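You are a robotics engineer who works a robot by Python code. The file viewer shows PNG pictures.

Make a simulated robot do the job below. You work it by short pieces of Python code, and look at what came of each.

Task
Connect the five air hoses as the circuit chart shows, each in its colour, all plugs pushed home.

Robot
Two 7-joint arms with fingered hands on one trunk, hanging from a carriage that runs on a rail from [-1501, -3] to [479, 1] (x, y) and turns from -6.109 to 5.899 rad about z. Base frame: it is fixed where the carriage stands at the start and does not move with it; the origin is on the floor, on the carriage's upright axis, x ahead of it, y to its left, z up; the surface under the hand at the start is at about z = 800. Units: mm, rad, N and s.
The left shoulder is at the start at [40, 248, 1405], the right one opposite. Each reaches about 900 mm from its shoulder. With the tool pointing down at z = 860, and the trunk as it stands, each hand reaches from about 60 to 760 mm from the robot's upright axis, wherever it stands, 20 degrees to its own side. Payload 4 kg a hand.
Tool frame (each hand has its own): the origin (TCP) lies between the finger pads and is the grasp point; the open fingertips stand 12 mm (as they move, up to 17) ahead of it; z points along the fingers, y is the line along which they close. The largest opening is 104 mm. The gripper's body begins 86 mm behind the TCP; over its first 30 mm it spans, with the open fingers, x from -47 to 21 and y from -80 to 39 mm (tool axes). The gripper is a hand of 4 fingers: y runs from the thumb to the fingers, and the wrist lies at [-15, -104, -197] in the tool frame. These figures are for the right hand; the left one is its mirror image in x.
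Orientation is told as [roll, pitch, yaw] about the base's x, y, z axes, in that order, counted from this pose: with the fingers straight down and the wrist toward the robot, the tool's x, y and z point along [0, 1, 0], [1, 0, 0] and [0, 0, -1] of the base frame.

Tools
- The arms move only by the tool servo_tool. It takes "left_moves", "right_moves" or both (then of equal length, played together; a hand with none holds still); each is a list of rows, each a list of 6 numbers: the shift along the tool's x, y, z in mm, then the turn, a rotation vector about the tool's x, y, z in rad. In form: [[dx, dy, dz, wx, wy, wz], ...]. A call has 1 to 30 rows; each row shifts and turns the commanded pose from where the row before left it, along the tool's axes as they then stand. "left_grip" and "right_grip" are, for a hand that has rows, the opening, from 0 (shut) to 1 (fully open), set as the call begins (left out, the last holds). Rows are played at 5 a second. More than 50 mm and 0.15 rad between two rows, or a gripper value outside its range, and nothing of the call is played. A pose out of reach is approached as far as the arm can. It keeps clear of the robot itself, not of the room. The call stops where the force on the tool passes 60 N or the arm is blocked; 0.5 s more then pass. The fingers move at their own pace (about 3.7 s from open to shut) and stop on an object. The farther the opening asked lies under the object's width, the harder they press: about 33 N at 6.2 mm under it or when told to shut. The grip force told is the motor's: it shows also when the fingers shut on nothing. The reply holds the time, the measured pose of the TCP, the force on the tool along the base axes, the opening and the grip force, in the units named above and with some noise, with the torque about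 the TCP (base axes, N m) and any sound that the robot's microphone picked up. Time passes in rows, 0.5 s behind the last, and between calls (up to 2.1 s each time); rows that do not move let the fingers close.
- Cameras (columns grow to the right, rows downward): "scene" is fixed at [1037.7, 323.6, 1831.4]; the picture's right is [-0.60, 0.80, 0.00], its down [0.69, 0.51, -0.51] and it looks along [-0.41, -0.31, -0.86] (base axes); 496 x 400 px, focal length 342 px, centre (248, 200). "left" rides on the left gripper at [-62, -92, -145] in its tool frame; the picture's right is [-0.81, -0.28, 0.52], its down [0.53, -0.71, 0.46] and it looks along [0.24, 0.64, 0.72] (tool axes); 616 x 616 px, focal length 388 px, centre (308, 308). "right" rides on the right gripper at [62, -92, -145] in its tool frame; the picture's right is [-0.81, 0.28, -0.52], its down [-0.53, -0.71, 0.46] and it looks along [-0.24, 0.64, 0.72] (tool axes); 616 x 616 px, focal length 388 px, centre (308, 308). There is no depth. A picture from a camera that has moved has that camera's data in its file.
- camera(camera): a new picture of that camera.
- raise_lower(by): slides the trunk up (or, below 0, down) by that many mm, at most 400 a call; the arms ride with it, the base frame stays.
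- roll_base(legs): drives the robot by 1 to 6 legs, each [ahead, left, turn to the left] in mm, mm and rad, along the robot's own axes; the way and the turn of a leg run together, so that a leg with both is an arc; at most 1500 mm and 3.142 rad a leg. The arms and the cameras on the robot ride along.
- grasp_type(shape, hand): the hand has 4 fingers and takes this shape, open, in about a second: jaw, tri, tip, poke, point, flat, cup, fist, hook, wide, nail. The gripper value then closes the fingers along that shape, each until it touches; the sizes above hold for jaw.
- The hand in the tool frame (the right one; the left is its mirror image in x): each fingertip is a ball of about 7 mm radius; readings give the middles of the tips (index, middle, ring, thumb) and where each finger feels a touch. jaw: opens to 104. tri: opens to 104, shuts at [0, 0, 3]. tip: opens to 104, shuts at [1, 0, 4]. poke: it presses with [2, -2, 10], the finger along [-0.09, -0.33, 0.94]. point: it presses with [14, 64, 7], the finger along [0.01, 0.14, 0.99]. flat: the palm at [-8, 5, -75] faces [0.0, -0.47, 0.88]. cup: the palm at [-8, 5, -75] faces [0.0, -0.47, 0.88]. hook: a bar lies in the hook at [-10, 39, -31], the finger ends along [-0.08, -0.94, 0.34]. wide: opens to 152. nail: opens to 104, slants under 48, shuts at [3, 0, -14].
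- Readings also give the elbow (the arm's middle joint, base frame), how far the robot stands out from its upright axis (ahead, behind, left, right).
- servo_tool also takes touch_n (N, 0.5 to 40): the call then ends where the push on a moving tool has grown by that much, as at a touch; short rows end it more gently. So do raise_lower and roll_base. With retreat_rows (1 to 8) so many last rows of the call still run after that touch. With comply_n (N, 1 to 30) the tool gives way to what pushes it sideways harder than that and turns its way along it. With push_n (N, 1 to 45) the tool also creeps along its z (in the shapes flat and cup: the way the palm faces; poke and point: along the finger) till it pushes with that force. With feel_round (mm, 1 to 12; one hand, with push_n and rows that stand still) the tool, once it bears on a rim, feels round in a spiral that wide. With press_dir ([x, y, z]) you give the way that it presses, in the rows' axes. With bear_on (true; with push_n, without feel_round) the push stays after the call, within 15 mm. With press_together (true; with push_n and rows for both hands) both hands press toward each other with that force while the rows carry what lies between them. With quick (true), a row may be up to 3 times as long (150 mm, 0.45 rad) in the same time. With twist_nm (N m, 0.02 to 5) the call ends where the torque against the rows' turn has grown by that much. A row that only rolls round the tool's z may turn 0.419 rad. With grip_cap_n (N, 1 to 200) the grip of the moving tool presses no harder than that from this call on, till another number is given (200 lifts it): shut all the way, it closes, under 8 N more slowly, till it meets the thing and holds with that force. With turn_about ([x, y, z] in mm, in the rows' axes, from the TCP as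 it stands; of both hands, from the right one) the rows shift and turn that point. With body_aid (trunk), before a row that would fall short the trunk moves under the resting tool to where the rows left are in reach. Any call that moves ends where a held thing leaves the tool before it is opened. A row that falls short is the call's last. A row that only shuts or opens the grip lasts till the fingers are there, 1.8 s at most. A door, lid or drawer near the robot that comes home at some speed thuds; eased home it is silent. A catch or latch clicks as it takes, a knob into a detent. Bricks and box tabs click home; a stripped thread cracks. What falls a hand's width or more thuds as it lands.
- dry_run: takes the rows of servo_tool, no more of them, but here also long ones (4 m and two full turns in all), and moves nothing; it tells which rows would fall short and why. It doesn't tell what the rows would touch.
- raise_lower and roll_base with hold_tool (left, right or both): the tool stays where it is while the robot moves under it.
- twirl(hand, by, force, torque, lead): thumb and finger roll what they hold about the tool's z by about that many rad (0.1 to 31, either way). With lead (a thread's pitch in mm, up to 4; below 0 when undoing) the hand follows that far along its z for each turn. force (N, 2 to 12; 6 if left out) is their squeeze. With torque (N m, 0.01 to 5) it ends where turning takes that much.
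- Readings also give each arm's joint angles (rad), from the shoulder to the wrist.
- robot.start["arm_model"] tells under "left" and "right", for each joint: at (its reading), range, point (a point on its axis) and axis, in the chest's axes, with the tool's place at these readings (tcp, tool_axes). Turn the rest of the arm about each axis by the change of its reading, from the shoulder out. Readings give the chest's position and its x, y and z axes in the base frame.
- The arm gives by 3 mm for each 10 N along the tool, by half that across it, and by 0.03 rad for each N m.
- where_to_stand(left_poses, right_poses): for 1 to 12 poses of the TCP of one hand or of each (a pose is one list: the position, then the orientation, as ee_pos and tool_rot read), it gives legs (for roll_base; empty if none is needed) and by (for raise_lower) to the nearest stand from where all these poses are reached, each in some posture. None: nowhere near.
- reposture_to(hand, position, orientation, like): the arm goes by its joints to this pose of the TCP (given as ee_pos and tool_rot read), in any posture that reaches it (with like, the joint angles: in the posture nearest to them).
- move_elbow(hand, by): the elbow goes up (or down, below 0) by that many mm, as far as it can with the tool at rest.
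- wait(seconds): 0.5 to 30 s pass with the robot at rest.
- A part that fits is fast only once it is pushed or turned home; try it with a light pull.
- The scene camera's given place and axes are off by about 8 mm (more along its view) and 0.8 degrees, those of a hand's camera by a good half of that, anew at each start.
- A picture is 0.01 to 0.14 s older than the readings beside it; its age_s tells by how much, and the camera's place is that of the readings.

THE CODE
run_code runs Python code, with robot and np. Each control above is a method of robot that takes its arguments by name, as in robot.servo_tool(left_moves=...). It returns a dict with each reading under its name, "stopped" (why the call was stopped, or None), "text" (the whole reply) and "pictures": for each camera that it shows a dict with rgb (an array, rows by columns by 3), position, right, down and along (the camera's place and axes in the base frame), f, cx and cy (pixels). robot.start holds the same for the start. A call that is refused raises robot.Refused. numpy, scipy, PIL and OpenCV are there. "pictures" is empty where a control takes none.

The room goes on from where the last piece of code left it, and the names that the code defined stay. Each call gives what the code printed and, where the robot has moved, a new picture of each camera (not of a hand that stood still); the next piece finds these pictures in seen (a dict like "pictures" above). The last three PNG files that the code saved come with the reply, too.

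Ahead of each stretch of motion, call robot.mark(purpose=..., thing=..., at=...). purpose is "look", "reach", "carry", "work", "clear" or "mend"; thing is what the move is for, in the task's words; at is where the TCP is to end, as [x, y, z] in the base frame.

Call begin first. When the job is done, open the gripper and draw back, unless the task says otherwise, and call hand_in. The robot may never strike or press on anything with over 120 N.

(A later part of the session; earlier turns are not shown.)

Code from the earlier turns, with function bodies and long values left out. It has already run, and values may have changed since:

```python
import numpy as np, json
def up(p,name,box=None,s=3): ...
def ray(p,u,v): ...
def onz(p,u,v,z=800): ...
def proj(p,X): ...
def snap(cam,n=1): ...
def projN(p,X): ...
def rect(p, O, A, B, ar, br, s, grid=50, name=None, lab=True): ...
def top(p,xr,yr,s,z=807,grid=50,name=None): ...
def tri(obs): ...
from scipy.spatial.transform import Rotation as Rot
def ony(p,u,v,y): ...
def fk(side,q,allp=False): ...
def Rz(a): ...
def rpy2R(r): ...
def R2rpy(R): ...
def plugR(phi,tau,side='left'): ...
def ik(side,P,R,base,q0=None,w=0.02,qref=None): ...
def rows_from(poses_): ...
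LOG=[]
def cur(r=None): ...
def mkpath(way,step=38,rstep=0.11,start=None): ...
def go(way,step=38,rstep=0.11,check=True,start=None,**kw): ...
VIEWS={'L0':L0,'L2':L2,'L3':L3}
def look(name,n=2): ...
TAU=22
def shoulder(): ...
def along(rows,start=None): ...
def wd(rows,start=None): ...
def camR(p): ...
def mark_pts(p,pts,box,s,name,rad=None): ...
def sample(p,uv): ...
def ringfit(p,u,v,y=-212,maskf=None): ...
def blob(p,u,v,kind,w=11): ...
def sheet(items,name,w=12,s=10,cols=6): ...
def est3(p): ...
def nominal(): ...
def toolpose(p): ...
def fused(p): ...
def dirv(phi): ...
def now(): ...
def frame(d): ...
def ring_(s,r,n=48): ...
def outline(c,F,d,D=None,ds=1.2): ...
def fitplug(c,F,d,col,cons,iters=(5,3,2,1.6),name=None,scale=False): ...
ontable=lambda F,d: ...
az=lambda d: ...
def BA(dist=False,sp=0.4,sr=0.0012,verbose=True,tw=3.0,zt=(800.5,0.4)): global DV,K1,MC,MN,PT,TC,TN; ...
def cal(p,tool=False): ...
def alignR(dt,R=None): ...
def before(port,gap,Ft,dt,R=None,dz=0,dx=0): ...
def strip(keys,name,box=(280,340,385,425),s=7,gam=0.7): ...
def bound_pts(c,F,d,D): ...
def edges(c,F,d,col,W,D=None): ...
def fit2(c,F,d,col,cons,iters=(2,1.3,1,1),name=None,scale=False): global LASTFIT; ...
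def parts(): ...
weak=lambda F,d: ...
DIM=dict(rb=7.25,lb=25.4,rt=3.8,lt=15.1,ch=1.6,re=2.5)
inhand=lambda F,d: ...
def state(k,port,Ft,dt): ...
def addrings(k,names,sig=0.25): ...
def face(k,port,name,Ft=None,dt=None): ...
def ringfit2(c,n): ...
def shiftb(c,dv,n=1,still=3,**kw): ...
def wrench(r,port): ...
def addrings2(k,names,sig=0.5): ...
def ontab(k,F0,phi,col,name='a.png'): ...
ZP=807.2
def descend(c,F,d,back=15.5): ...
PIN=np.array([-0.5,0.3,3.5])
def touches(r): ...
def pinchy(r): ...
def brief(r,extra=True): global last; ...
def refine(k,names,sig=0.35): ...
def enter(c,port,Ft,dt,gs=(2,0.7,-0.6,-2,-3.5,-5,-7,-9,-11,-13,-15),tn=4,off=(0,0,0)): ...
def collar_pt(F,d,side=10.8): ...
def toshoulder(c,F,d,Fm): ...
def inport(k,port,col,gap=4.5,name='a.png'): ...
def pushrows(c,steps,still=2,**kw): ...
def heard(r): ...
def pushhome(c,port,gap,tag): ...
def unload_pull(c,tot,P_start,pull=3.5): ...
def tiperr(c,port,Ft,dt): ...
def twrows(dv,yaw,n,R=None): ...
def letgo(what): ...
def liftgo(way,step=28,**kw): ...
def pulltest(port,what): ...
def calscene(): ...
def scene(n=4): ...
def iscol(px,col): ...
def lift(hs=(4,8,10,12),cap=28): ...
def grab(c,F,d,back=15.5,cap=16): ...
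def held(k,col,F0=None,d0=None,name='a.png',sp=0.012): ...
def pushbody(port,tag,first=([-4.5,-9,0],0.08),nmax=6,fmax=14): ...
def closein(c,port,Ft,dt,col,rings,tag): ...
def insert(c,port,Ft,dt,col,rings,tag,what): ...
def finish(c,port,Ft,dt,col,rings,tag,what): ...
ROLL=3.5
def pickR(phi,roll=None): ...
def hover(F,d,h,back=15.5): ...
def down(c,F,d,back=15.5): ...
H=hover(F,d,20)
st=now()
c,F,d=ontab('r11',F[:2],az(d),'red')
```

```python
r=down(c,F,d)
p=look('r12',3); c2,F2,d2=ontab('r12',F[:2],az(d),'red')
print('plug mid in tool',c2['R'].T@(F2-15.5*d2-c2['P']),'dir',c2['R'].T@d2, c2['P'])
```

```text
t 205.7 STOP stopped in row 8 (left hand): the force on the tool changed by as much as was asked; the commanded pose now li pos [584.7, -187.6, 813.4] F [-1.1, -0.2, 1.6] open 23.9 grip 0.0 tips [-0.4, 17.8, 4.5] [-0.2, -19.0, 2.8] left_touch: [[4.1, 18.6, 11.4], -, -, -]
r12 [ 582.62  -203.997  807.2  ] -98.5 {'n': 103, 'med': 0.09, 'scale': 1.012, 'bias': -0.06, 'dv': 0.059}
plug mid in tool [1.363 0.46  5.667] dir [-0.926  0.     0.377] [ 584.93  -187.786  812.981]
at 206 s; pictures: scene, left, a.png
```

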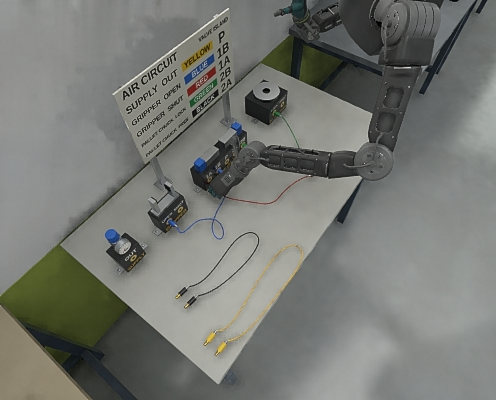

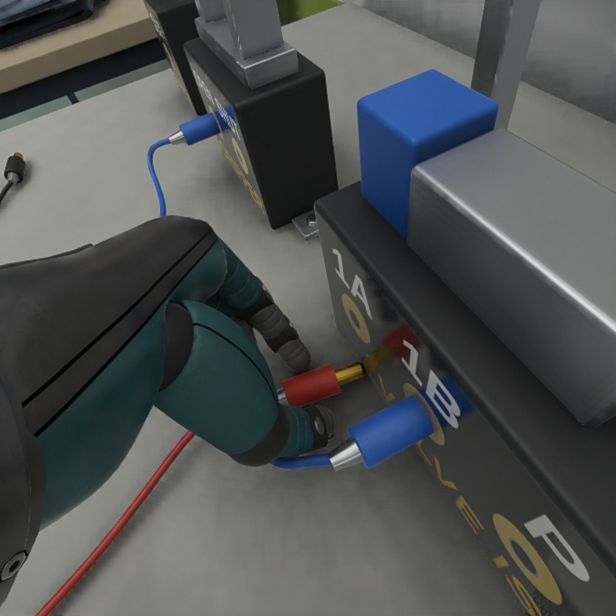

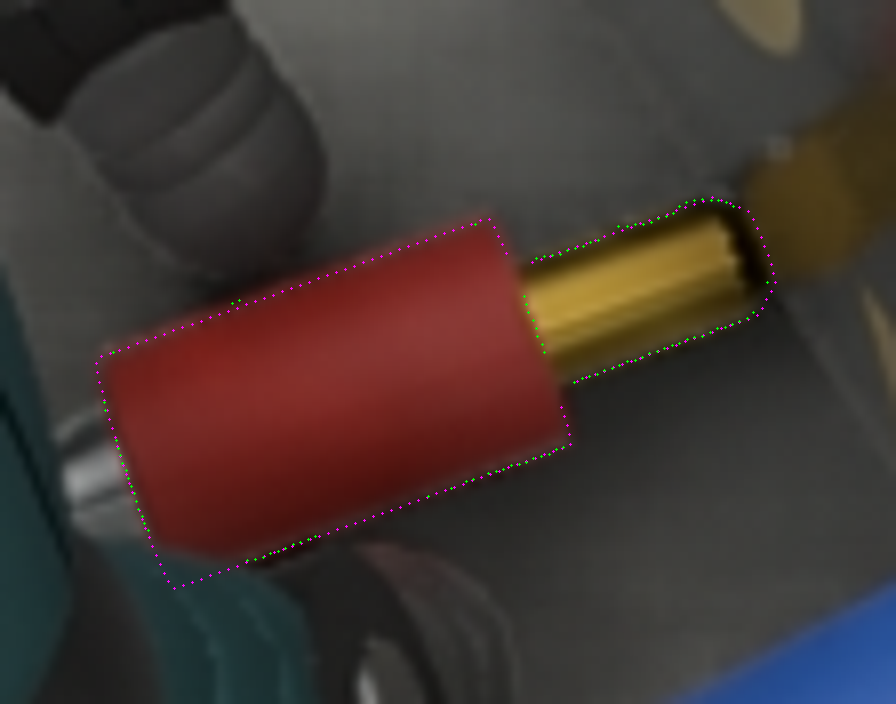

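```python
def shut(dz=1.5,cap=24):
    u=cur()[1].T@[0,0,1.]
    return brief(robot.servo_tool(left_moves=[list(-u*dz/3)+[0,0,0]]*3+[[0]*6]*2,left_grip=0,grip_cap_n=cap))
r=shut()
p=look('r13',3); c2,F2,d2=ontab('r13',F2[:2],az(d2),'red')
print('plug mid in tool',c2['R'].T@(F2-15.5*d2-c2['P']),'dir',c2['R'].T@d2, c2['P']); Ft,dt=held('r13','red',name='b.png')
```

```text
t 207.7  pos [584.6, -187.4, 813.3] F [-0.5, 1.0, 2.2] open 8.8 grip 23.6 tips [-0.9, 10.4, 3.9] [0.0, -12.2, 1.7] left_mean force: [-0.52, 0.17, 2.67] | left_touch: [[-1.3, 6.0, 4.1], -, -, [0.2, -8.6, 4.0]]
r13 [ 579.54  -203.589  807.2  ] -101.4 {'n': 79, 'med': 0.1, 'scale': 1.008, 'bias': 0.1, 'dv': 0.038}
plug mid in tool [ 1.202 -1.624  5.794] dir [-0.924 -0.051  0.38 ] [ 584.721 -187.626  812.904]
r13 Ft [-13.01   -2.3    11.818] dt [-0.922 -0.05   0.383] mid [ 1.287 -1.523  5.882] pitch 22.5 n 81 med 0.11 y0 -1.1 scale at y0 1.013 bnd (8, -0.11)
at 208 s; pictures: scene, left, a.png, b.png
```

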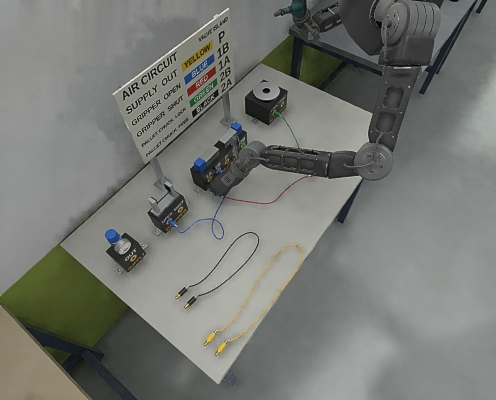

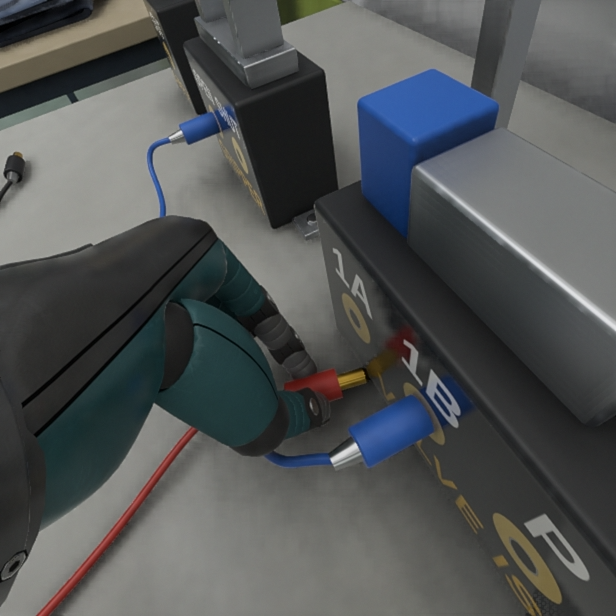

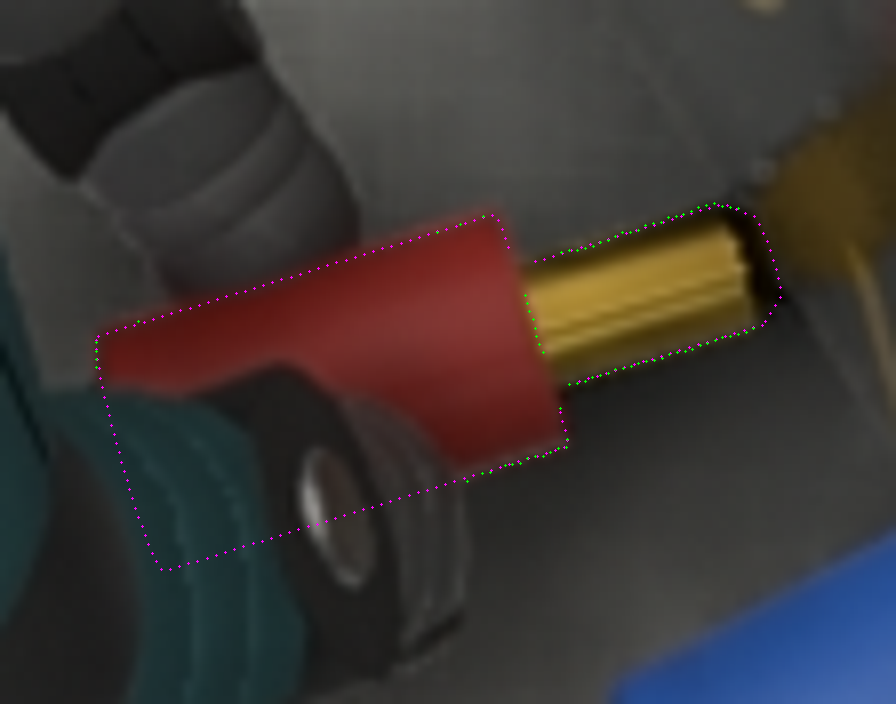

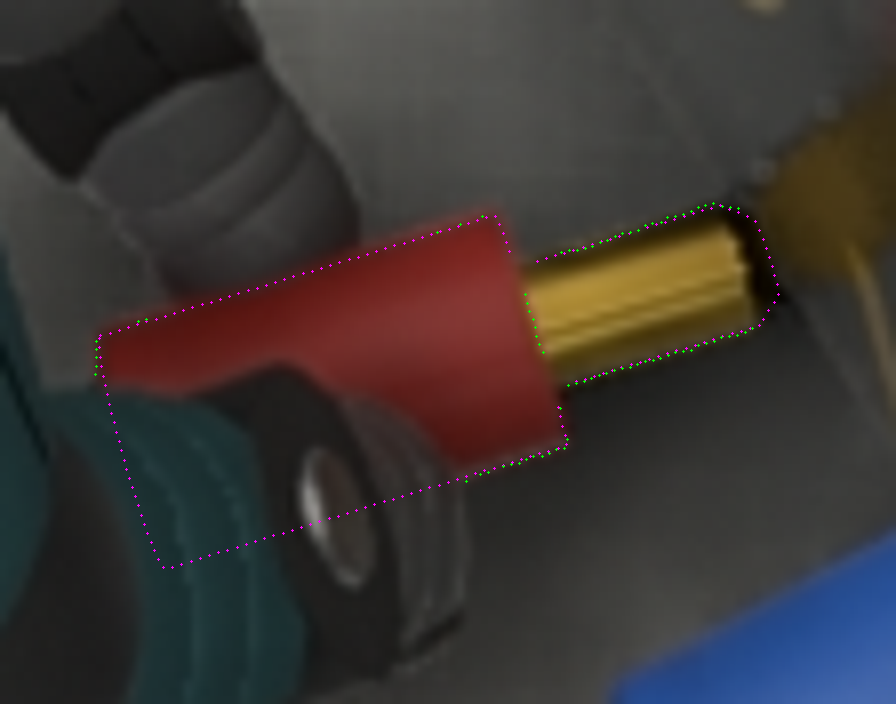

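```python
port='1A'
B=before(PT[port],4.5,Ft,dt)
robot.mark(purpose="carry",thing="red hose plug to valve island port 1A",at=B[0].tolist())
P0,R0=c2['P'],c2['R']
r=go([(P0+[0,3,8],R0),(P0+[1,7,22],Rot.from_matrix([R0,B[1]]).mean().as_matrix()),B],step=7,rstep=0.05,start=(P0+[0,0,-1.5],R0),left_grip=0,grip_cap_n=12)
p=look('r14',3); refine('r14',['1A','P']); Ft,dt=held('r14','red',Ft,dt); c=state('r14',port,Ft,dt)
```

```text
t 209.4  pos [589.9, -181.9, 851.3] F [0.2, 0.6, -1.0] open 9.4 grip 12.4 tips [-2.1, 9.5, 3.8] [-1.1, -13.6, 3.1] left_touch: [[-2.0, 5.8, 4.9], -, -, [-0.7, -8.0, 4.7]]
  rings 1A[-0.8 -1.4] dv [-0.639 -0.147 -0.329]
r14 Ft [-14.242  -1.97   11.85 ] dt [-0.932 -0.006  0.364] mid [ 0.197 -1.879  6.215] pitch 21.3 n 128 med 0.07 y0 -1.57 scale at y0 1.006 bnd (7, -0.07)
  tip-port [1.93  4.287 0.819] front-port [ 1.226 19.368  0.538] dir [ 0.047 -0.999  0.019]
at 209 s; pictures: scene, left, a.png
```

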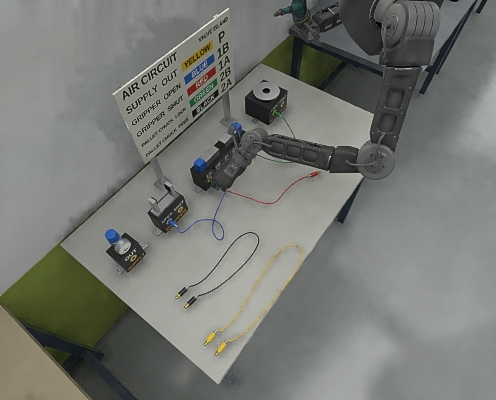

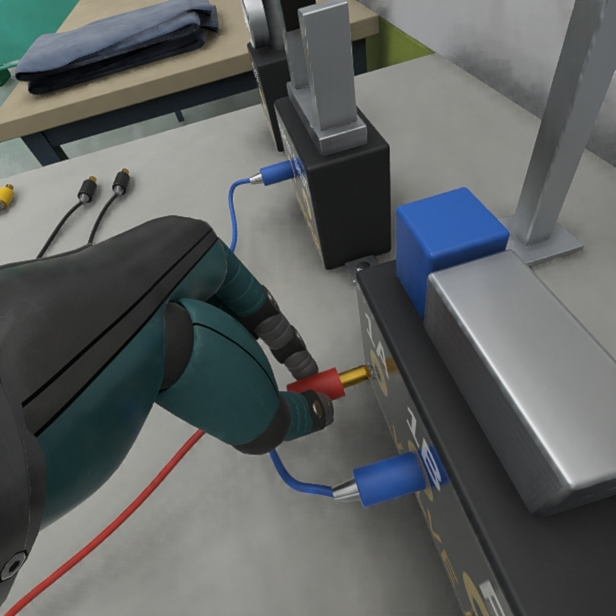

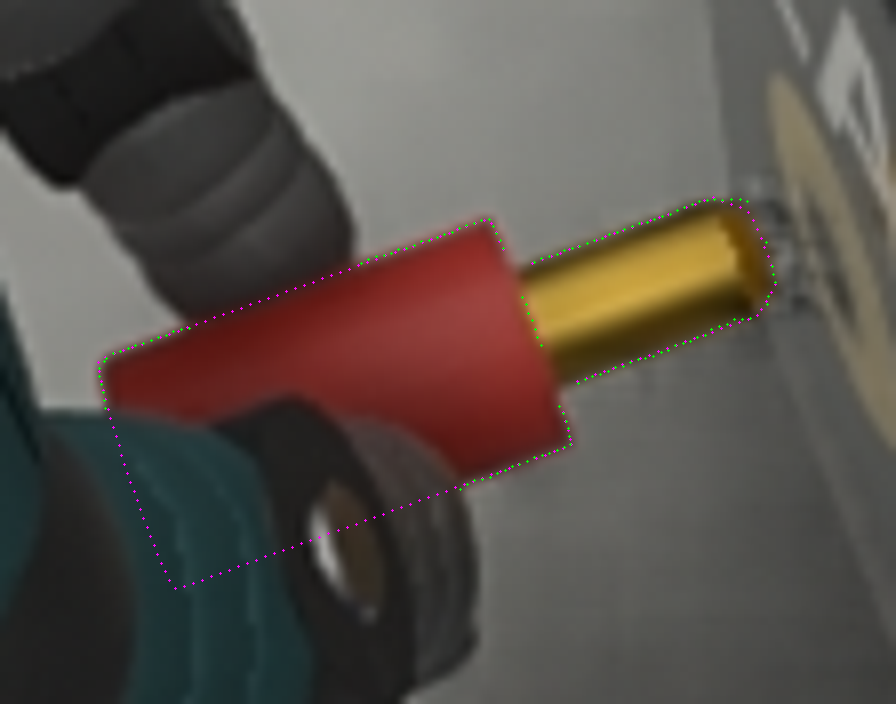

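```python
def enter(c,port,Ft,dt,gs=(2.6,1.3,0,-1.5,-3,-4.5,-6,-8,-10,-12,-14),tn=3.5,off=(0,0,-0.3)):
    R=alignR(dt); Rm=Rot.from_matrix([c['R'],R]).mean().as_matrix()
    ps=[(c['P'],c['R'])]
    for i,g in enumerate(gs):
        Ri=Rm if i==0 else R
        ps.append((PT[port]+off+np.array([0,g,0])-Ri@(Ft+DIM['lt']*dt),Ri))
    return brief(robot.servo_tool(left_moves=rows_from(ps),touch_n=tn))
robot.mark(purpose="work",thing="red hose plug into valve island port 1A",at=before(PT[port],-15,Ft,dt)[0].tolist())
r=enter(c,port,Ft,dt)
p=look('r15',3); refine('r15',['1A']); Ft,dt=held('r15','red',Ft,dt); c=state('r15',port,Ft,dt)
```

```text
t 211.8 STOP stopped in row 9 (left hand): the force on the tool changed by as much as was asked; the commanded pose now li pos [587.9, -191.5, 851.2] F [0.1, 1.1, -0.2] open 9.5 grip 12.1 tips [-2.1, 9.5, 3.8] [-1.0, -12.9, 3.0] left_touch: [[-1.2, 6.4, 4.7], -, -, [-1.0, -8.0, 5.1]]
  rings 1A[-0.8  0.4] BAD dv [0. 0. 0.]
r15 Ft [-13.483  -1.467  12.317] dt [-0.929 -0.01   0.37 ] mid [ 0.916 -1.31   6.58 ] pitch 21.7 n 108 med 0.09 y0 -1.25 scale at y0 1.002 bnd (7, 0.0)
  tip-port [ 0.247 -4.619 -1.189] front-port [ 0.244 10.481 -1.129] dir [ 0.    -1.    -0.004]
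at 212 s; pictures: scene, left, a.png
```

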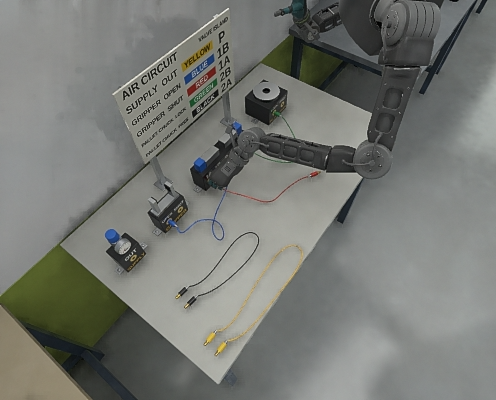

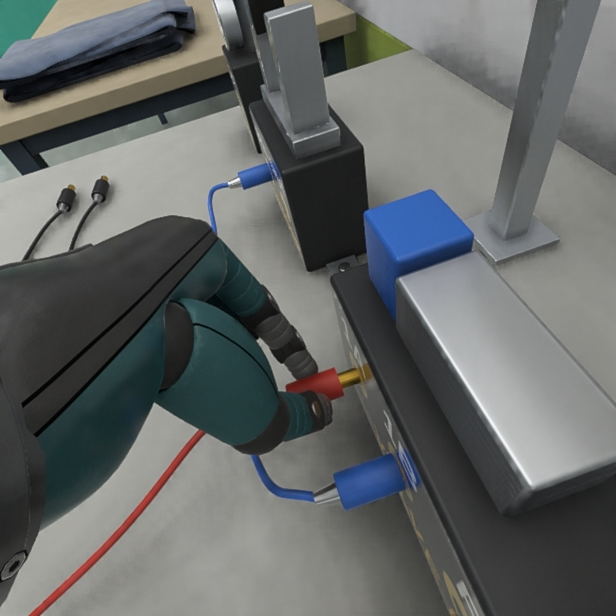

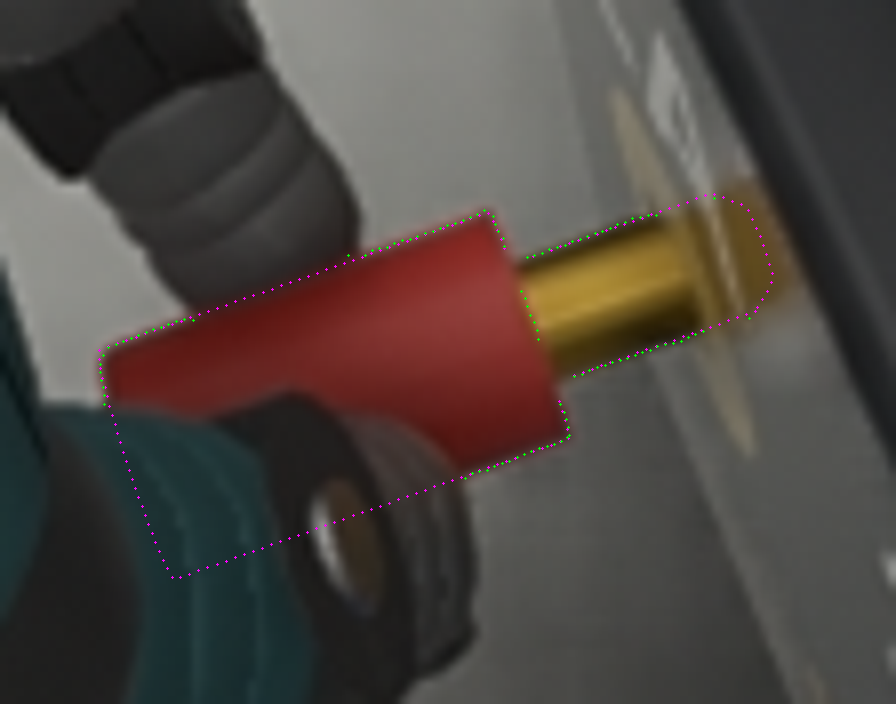

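```python
def holding(r):
    tc=touches(r); return r['left_opening']>6 and tc[0] is not None and tc[3] is not None
def pushhome2(port,tag,d):
    yaw=float(np.clip(0.1-last['left_tool_rot'][2],0.04,0.12)); dx=-2.5+np.clip(28*d[0],-2,1)
    r=brief(robot.servo_tool(left_moves=twrows([dx/2,-6,-0.8],yaw/2,3),left_grip=0,grip_cap_n=19)); wrench(r,port)
    if not holding(r) or heard(r): return r
    r,tot=pushbody(port,tag,first=([dx/2,-5,0],yaw/2))
    return r
r=pushhome2(port,'r16',c['R']@dt); print(heard(r))
```

```text
t 212.7  pos [586.8, -194.7, 850.0] F [1.0, 5.4, 2.3] open 7.6 grip 18.8 tips [-1.1, 9.4, 4.2] [1.0, -12.3, 1.4] left_touch: [[1.2, 6.7, 4.8], -, -, [1.5, -7.0, 3.5]]
    F [1.  5.4 2.3] M about hole [ 0.026  0.003 -0.054]
t 213.7  pos [586.1, -197.4, 849.8] F [0.8, 8.5, 3.6] open 6.3 grip 33.0 tips [-1.1, 9.4, 4.2] [2.0, -10.5, 1.8] left_touch: [[-0.6, 7.3, 5.0], -, -, [1.6, -6.0, 4.0]]
    F [0.8 8.5 3.6] M about hole [ 0.018 -0.037  0.061]
t 214.4  pos [585.4, -197.1, 851.8] F [0.4, 13.6, 5.8] open 6.2 grip 34.0 tips [-1.1, 9.4, 4.2] [2.5, -9.1, 1.1] left_touch: [[-0.2, 7.0, 4.8], -, -, [3.0, -4.6, 3.4]]
    F [ 0.4 13.6  5.8] M about hole [ 0.062 -0.055  0.014]
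t 215.0  pos [585.3, -197.6, 852.0] F [1.1, 16.7, 6.0] open 6.3 grip 32.8 tips [-1.1, 9.4, 4.2] [2.5, -9.1, 1.1] left_touch: [[0.4, 6.8, 5.1], -, -, [2.7, -4.7, 3.7]]
    F [ 1.1 16.7  6. ] M about hole [ 0.068 -0.018  0.053]
t 215.6  pos [585.6, -199.8, 852.0] F [0.7, 16.4, 5.6] open 6.5 grip 32.7 tips [-1.8, 10.7, 4.2] [1.7, -8.0, 1.2] left_touch: [[0.3, 8.2, 5.1], -, -, [3.0, -3.2, 3.1]]
    F [ 0.7 16.4  5.6] M about hole [ 0.087 -0.023  0.04 ]
t 216.5  pos [584.4, -207.8, 857.1] F [3.6, 3.6, 9.4] open 5.0 grip 0.1 tips [-0.9, 7.7, 3.3] [-5.9, 3.0, -1.8] 
    F [3.6 3.6 9.4] M about hole [ 0.063 -0.001 -0.032]
total [ -4.257 -11.2     2.351   0.112]
False
at 216 s; pictures: scene, left, a.png
```

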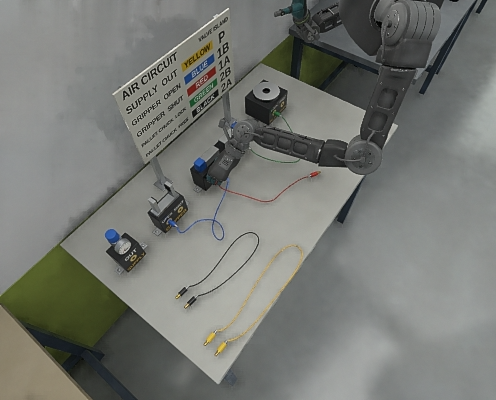

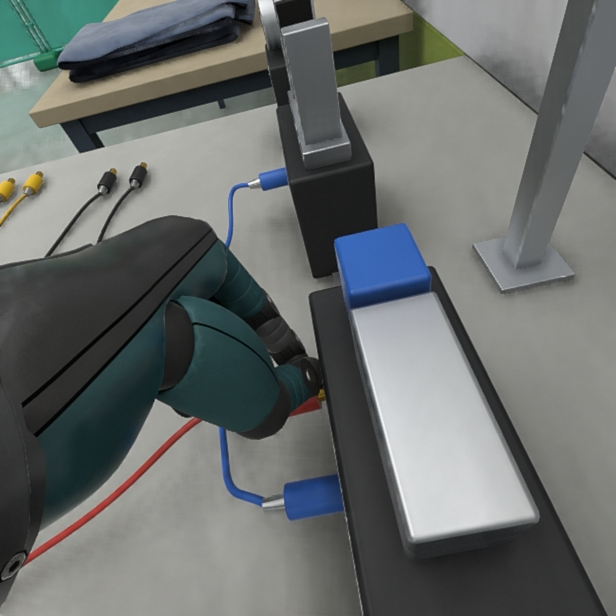

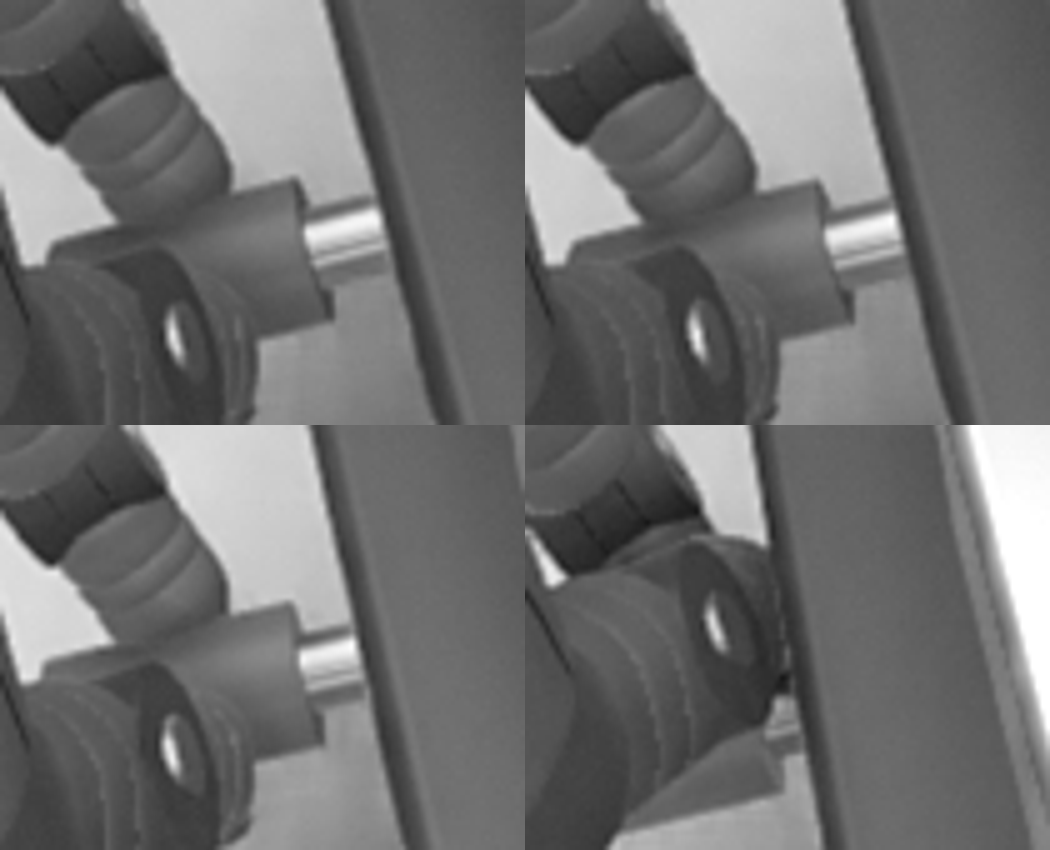

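```python
robot.mark(purpose="mend",thing="red hose plug part-way in port 1A, grip anew",at=[586.3,-193.5,853])
R=cur()[1]
rows=twrows([0,1,5],0,1)+twrows([1,4,2],-0.02,1)+twrows([2,9,-1],-0.05,2)+twrows([1,3,-4],-0.04,1)+[[0]*6]
r=brief(robot.servo_tool(left_moves=rows,left_grip=0.22))
p=look('r17',3); refine('r17',['1A']); Fp,dp=inport('r17','1A','red',gap=6); print(cal('r17')['P'],r['left_tool_rot'])
```

```text
t 217.9  pos [586.7, -191.6, 854.0] F [0.2, 0.3, 0.0] open 24.1 grip 0.0 tips [-0.7, 18.4, 4.5] [-0.3, -20.3, 2.1] 
  rings 1A[ 0.2 -3. ] dv [-1.078  0.486 -0.634]
r17 front-port [-1.104  6.736 -0.613] dir [ 0.028 -0.999  0.017] {'n': 144, 'med': 0.08, 'scale': 1.01, 'bias': -0.09, 'dv': 0.043}
[ 585.037 -191.422  853.33 ] [-0.376, 0.002, 0.054]
at 218 s; pictures: scene, left, a.png
```

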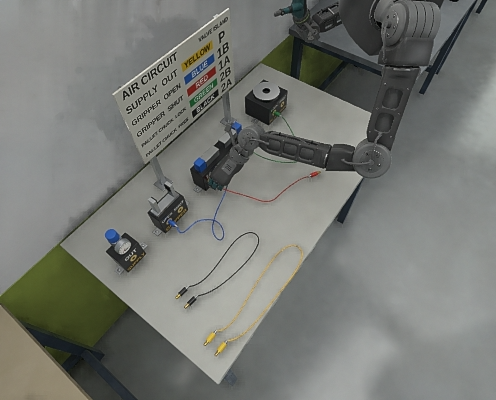

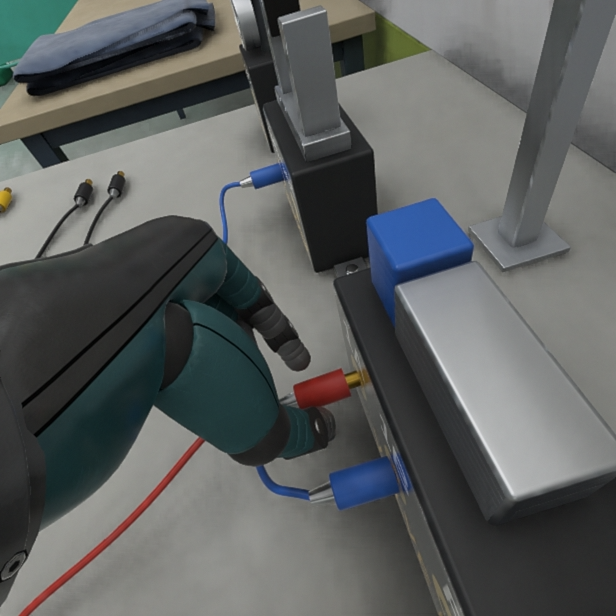

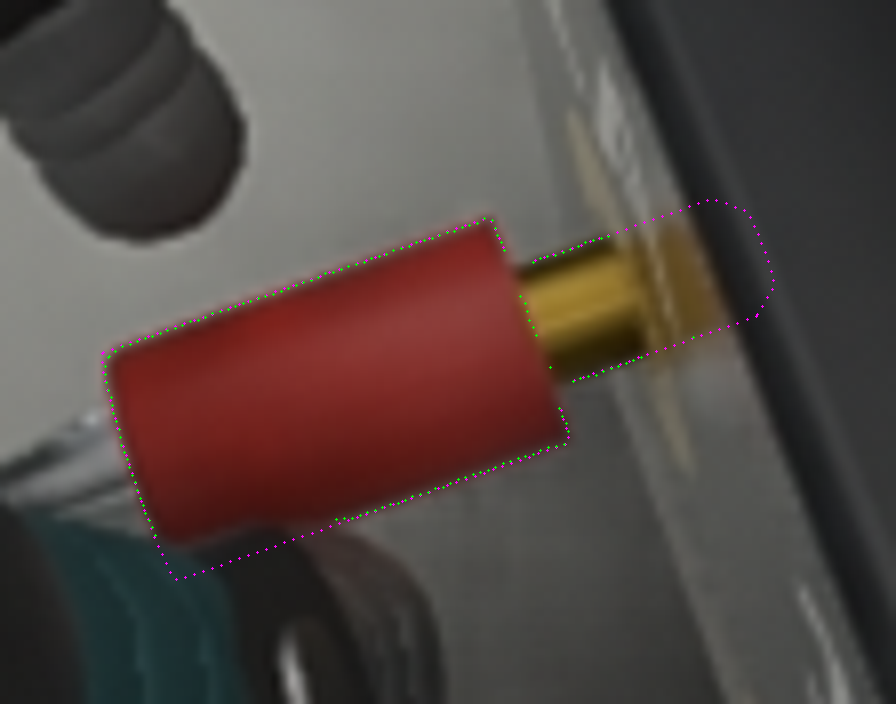

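```python
def pushlevel(port,tag,first,yaw0=0.05,nmax=6,fmax=14.5,fz0=0.5):
    tot=np.zeros(4); ks=[]; dv=np.array(first,float); yaw=yaw0; n=4
    for j in range(nmax):
        r=brief(robot.servo_tool(left_moves=twrows(dv,yaw,n),left_grip=0,grip_cap_n=200)); tot+=np.r_[dv,yaw]; k=f'{tag}_{j}'; look(k,1); ks.append(k); Fm,M=wrench(r,port); tips=np.array(r['left_fingertips'])
        if heard(r) or r['stopped'] or r['left_ee_pos'][1]-PT[port][1]<12.5 or tips[3,0]-tips[0,0]>4.5 or touches(r)[0] is None or Fm[1]>fmax+1: break
        dy=-4 if Fm[1]<fmax-4 else -2.2 if Fm[1]<fmax-1 else 0
        dv=np.array([np.clip(-14*M[2],-2,1.5),dy,np.clip(0.7*(Fm[2]-fz0)-0.15*dy,-1,2.5)]); yaw=float(np.clip(0.3*M[2],-0.03,0.03)); n=2
    strip(ks[-4:],'a.png',box=(270,335,375,420),s=5); print('total',tot)
    return r,tot
c=cal('r17'); Rg=plugR(-90+2,TAU); G=Fp-17*np.array([0,-1,0.])-Rg@np.array([-0.5,0.0,3.0])
print(G)
r=go([(G,Rg)],step=3,rstep=0.03,start=(c['P'],c['R']))
r=brief(robot.servo_tool(left_moves=[[0]*6]*3,left_grip=0,grip_cap_n=200))
```

```text
[ 584.663 -193.345  846.282]
t 218.9  pos [585.0, -192.5, 846.4] F [-0.3, 0.2, -0.3] open 24.0 grip 0.1 tips [-0.7, 18.4, 4.5] [-0.3, -20.3, 2.1] 
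t 220.8  pos [584.6, -192.6, 846.2] F [-0.1, 0.0, -0.7] open 9.2 grip 33.4 tips [-0.8, 12.0, 4.4] [-0.2, -9.7, 1.9] left_mean force: [-0.04, -0.21, 0.05] | left_touch: [[-1.6, 9.8, 2.8], -, -, [-0.4, -6.3, 2.2]]
at 221 s; pictures: scene, left
```

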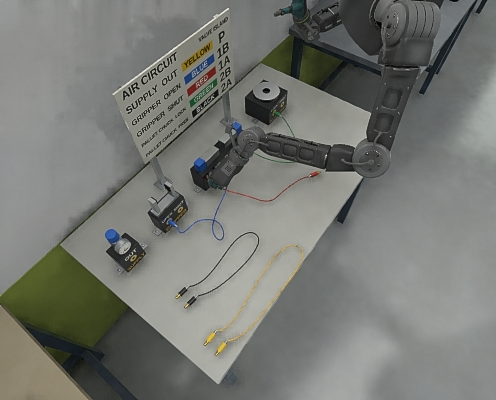

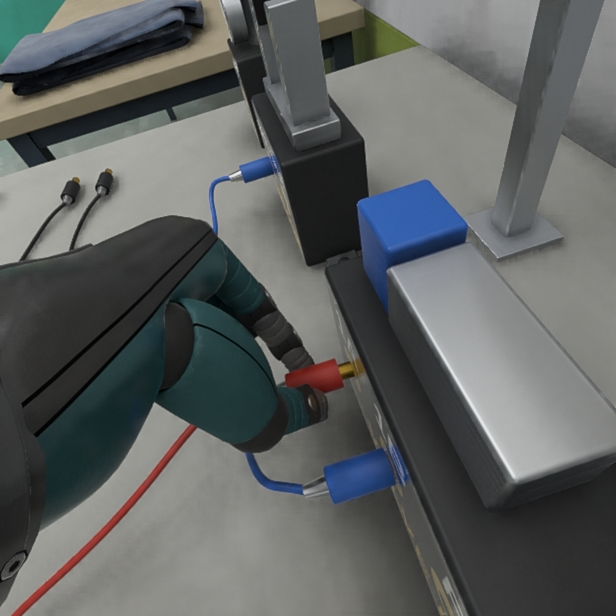

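```python
robot.mark(purpose="work",thing="red hose plug, push home in port 1A",at=[585,-200,846.5])
r,tot=pushlevel('1A','r18',[-2.5,-10,2.8],0.06,fz0=0); print(heard(r))
```

```text
t 222.0  pos [584.6, -196.7, 847.6] F [-0.5, 9.8, -1.6] open 9.8 grip 33.2 tips [0.3, 13.4, 4.2] [2.8, -9.2, 1.3] left_touch: [[-0.2, 10.0, 2.6], -, -, [1.7, -5.5, 0.8]]
    F [-0.5  9.8 -1.6] M about hole [-0.035 -0.004  0.061]
t 222.8  pos [583.6, -196.7, 845.9] F [0.2, 13.1, -0.7] open 10.1 grip 33.2 tips [-0.2, 14.3, 3.8] [2.9, -9.4, 1.3] left_touch: [[-0.5, 11.0, 2.4], -, -, [1.9, -3.3, 0.4]]
    F [ 0.2 13.1 -0.7] M about hole [-0.03  -0.051  0.045]
t 223.7  pos [583.9, -202.3, 848.8] F [0.8, 10.4, -0.9] open 10.0 grip 33.3 tips [-0.2, 14.3, 3.8] [1.9, -9.1, 1.6] left_touch: [[0.4, 10.3, 2.6], -, -, [1.3, -3.9, 1.1]] | heard: snap
    F [ 0.8 10.4 -0.9] M about hole [-0.026  0.002  0.033]
total [ -3.998 -16.2     2.12    0.092]
True
at 224 s; pictures: scene, left, a.png
```

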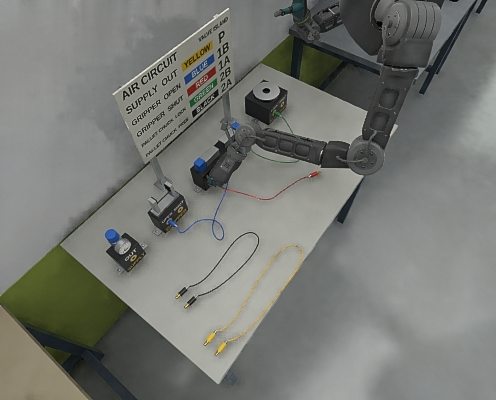

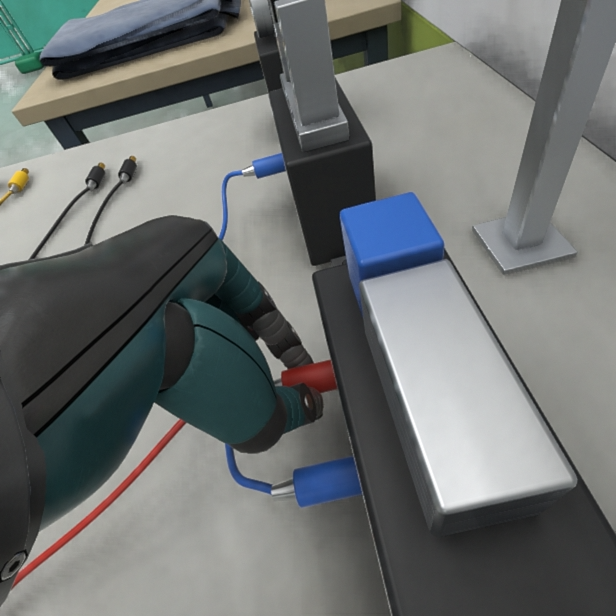

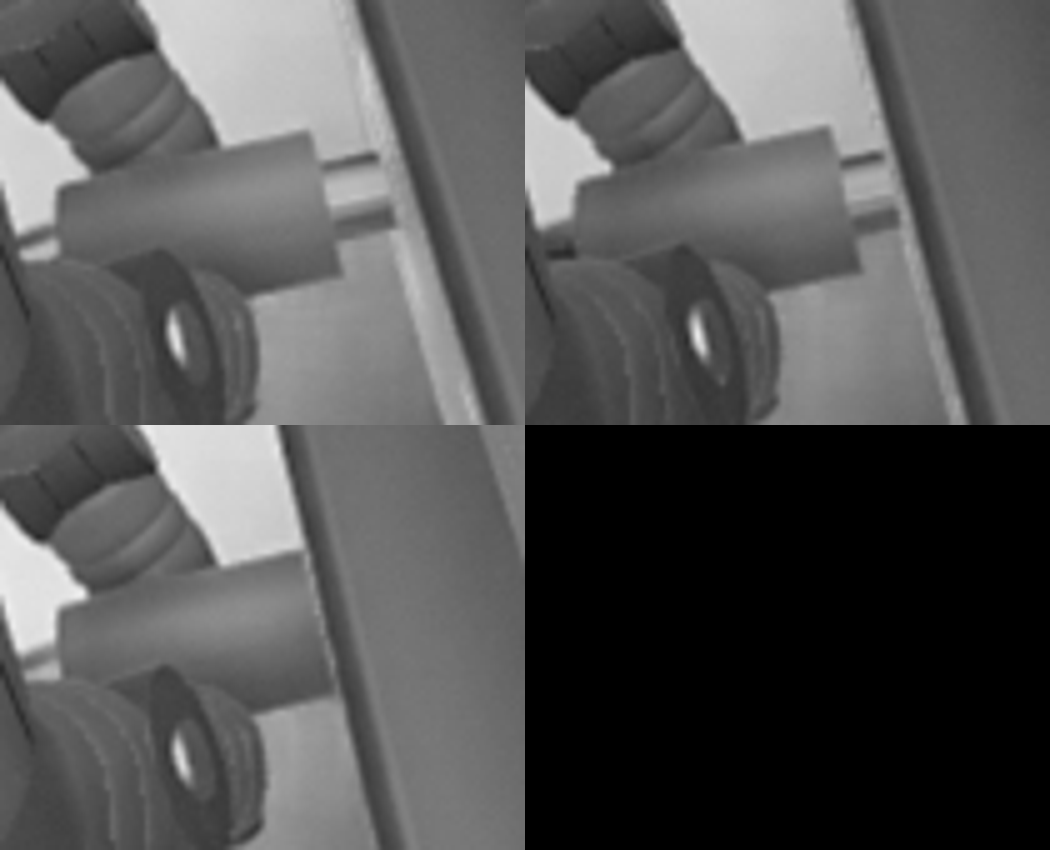

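```python
def pulltest(port,what):
    Fm=np.array(last['left_contact_force']); robot.mark(purpose="work",thing=what+", light pull to check",at=(np.array(last['left_ee_pos'])+[0,2,0]).tolist())
    dy=Fm[1]*0.8+3.2
    return brief(robot.servo_tool(left_moves=twrows([1.5,dy,-0.2*dy+0.5*Fm[2]],-0.03,4)+[[0]*6]*2))
what='red hose plug in port 1A'
r=pulltest('1A',what)
if r['left_mean force'][1]<-2.5:
    r=letgo(what); p=look('r19',3); refine('r19',['P','SHUT']); inport('r19','1A','red',gap=0.3)
    s=scene(); top(s,(200,900),(-260,210),2,grid=50,name='b.png')
```

```text
t 225.0  pos [583.0, -199.8, 846.2] F [0.3, -3.1, -0.6] open 10.2 grip 33.5 tips [-0.2, 13.0, 3.9] [-1.0, -9.2, 2.2] left_mean force: [0.26, -2.29, -0.2] | left_touch: [[-1.3, 9.9, 2.8], -, -, [-0.9, -5.4, 1.0]]
at 225 s; pictures: scene
```

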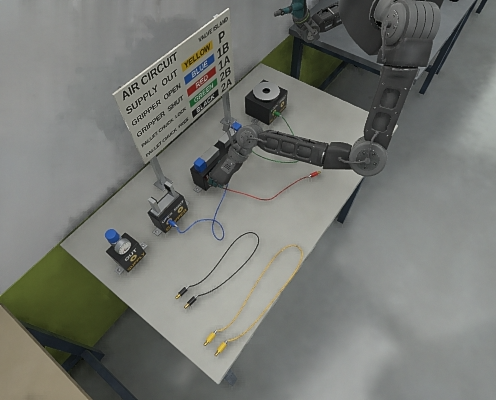

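```python
def pulltest(port,what):
    Fm=np.array(last['left_contact_force']); robot.mark(purpose="work",thing=what+", light pull to check",at=(np.array(last['left_ee_pos'])+[0,2,0]).tolist())
    dy=Fm[1]*0.8+5.5
    return brief(robot.servo_tool(left_moves=twrows([1.5,dy,-0.2*dy+0.5*Fm[2]],-0.03,4)+[[0]*6]*2))
r=brief(robot.servo_tool(left_moves=twrows([0.3,2.5,-0.5],0,1)+[[0]*6]*2))
if r['left_mean force'][1]<-3:
    r=letgo(what); p=look('r19',3); refine('r19',['P','SHUT']); inport('r19','1A','red',gap=0.3)
    s=scene(); top(s,(200,900),(-260,210),2,grid=50,name='b.png')
```

```text
t 225.7  pos [583.0, -199.1, 844.9] F [-0.9, -4.7, 0.0] open 10.0 grip 32.9 tips [-0.2, 13.0, 3.9] [-1.0, -9.2, 2.2] left_mean force: [-0.41, -5.89, 0.75] | left_touch: [[-1.7, 9.6, 2.6], -, -, [-1.8, -4.9, 2.3]]
t 227.4  pos [585.1, -172.8, 872.3] F [0.2, -0.2, 0.6] open 22.1 grip 0.1 tips [-0.8, 18.6, 3.9] [-0.3, -20.7, 1.8] 
  rings SHUT[0.3 1. ] dv [0.374 0.006 0.478]
r19 front-port [0.117 0.141 0.058] dir [ 0.024 -1.     0.011] {'n': 138, 'med': 0.08, 'scale': 1.017, 'bias': -0.21, 'dv': 0.14}
at 227 s; pictures: scene, left, a.png, b.png
```

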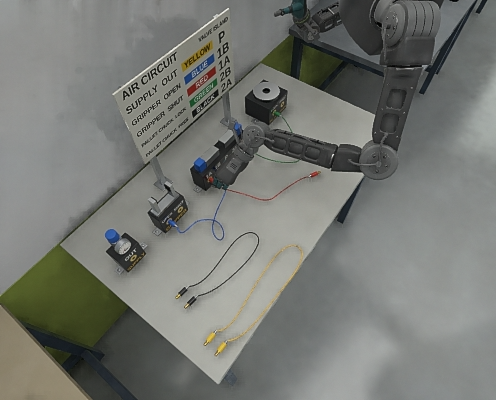

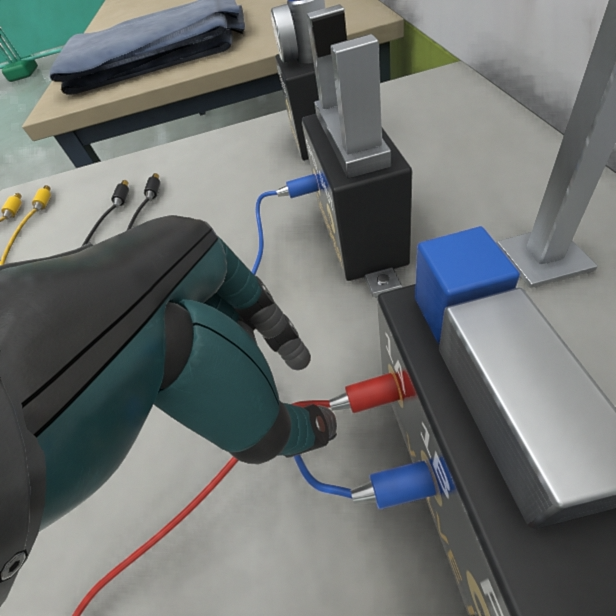

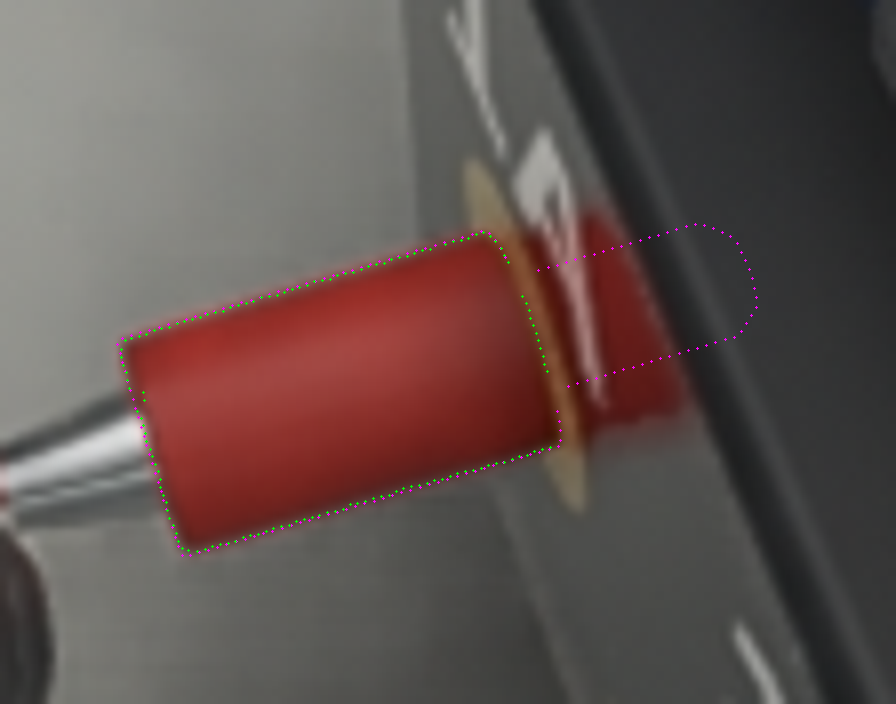

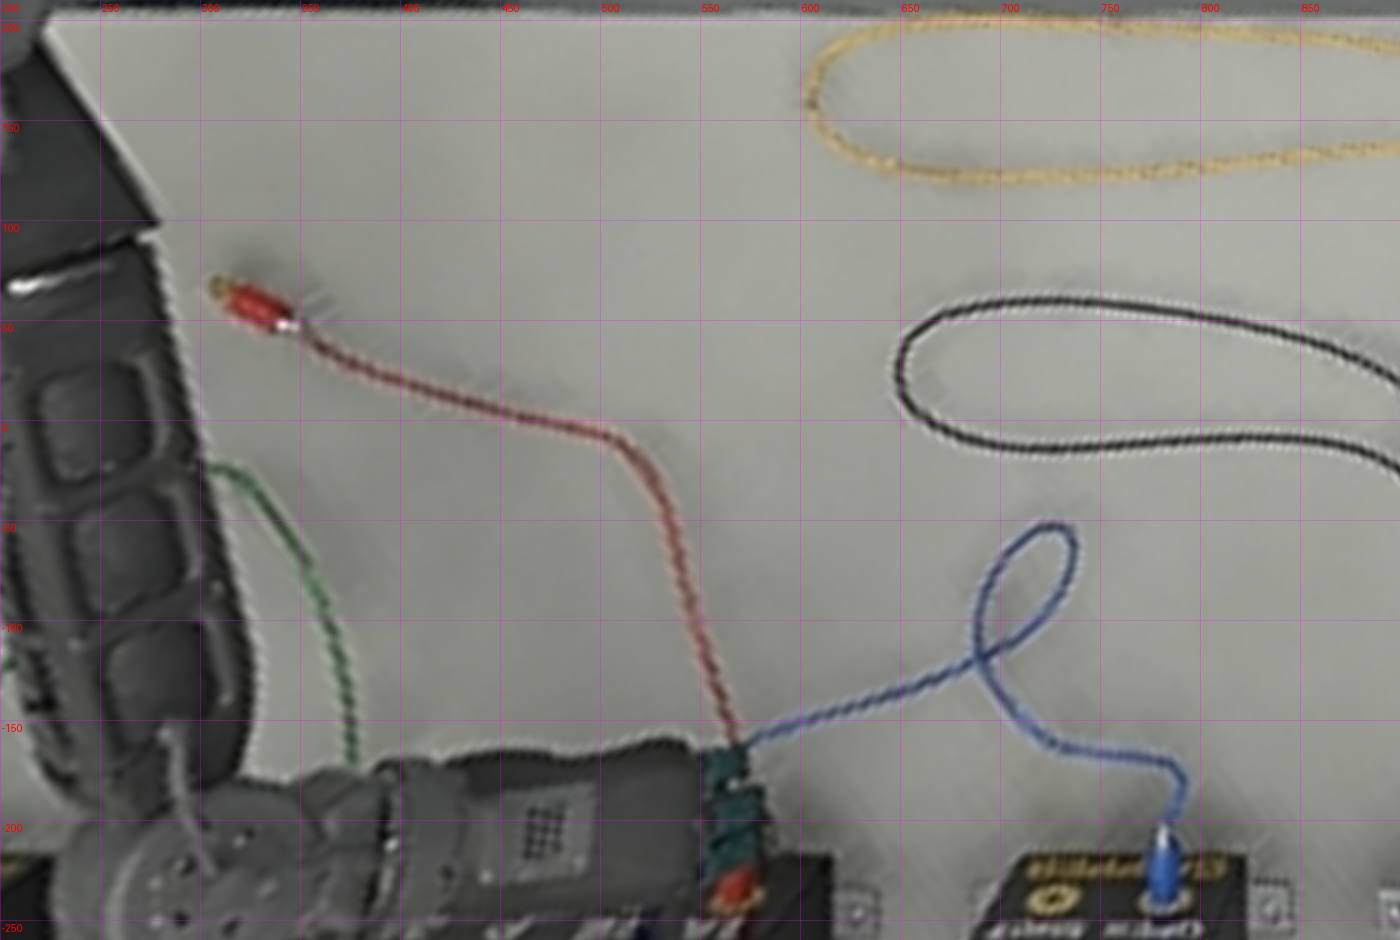

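```python
print([(j['range']) for j in robot.start['arm_model']['left']['joints']] if 'joints' in robot.start['arm_model']['left'] else robot.start['arm_model']['left'])
top(s,(280,380),(20,100),9,grid=10,name='a.png')
F=np.array([316.5,62,ZP]); d=dirv(157)
H=hover(F,d,26)
way=[([500,-80,878],plugR(-125,TAU)),([380,25,868],plugR(-180,TAU)),H]
rows=mkpath(way,38,0.11,now()); print(len(rows)); print(robot.dry_run(left_moves=rows)['text'])
print(ik('left',H[0],H[1],(0,-0.761,1340)))
```

```text
{'at': [0.40893, 0.25098, -0.30665, 1.94883, 0.1604, -1.64288, 0.3728], 'range': [[-1.15192, 2.96706], [-0.40143, 2.56563], [-2.56563, 2.56563], [0.03491, 2.51327], [-2.86234, 2.86234], [-2.00713, 2.00713], [-3.00197, 3.00197]], 'point': [[40.0, 176.5, 0.0], [40.0, 248.3, 0.0], [77.5, 272.4, -86.5], [192.8, 319.9, -278.8], [292.7, 282.8, -231.4], [459.7, 195.9, -84.0], [492.7, 195.9, -128.0]], 'axis': [[0.0, -1.0, 0.0], [0.9175, 0.0, 0.3977], [-0.3852, -0.2484, 0.8888], [-0.1827, -0.9235, -0.3373], [-0.6986, 0.3634, -0.6164], [-0.2909, -0.9313, -0.2193], [-0.6017, -0.0002, 0.7987]], 'slides': [False, False, False, False, False, False, False], 'tcp': [564.1, 181.0, -281.3], 'tool_axes': [[-0.0001, 1.0, 0.0002], [1.0, 0.0001, -0.0001], [-0.0001, 0.0002, -1.0]]}
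22
every row is in reach
left fingertips at the last pose, as now bent (base frame): [[324.0, 39.0, 831.0], [358.0, 46.0, 877.0], [375.0, 42.0, 878.0], [340.0, 74.0, 834.0]]
(array([-0.025,  1.386, -0.912,  2.034,  1.786, -0.648, -0.959]), np.float64(7.79303529357397e-05), np.float64(0.4796337200022105), array([[ 150.688,  100.226, 1340.   ],
       [ 200.205,  152.22 , 1340.   ],
       [ 265.831,  221.783, 1322.016],
       [ 429.161,  368.351, 1255.902],
       [ 451.486,  293.368, 1169.401],
       [ 449.832,  107.067, 1019.546],
       [ 422.648,   85.434,  976.907]]))
at 227 s; pictures: scene, a.png
```

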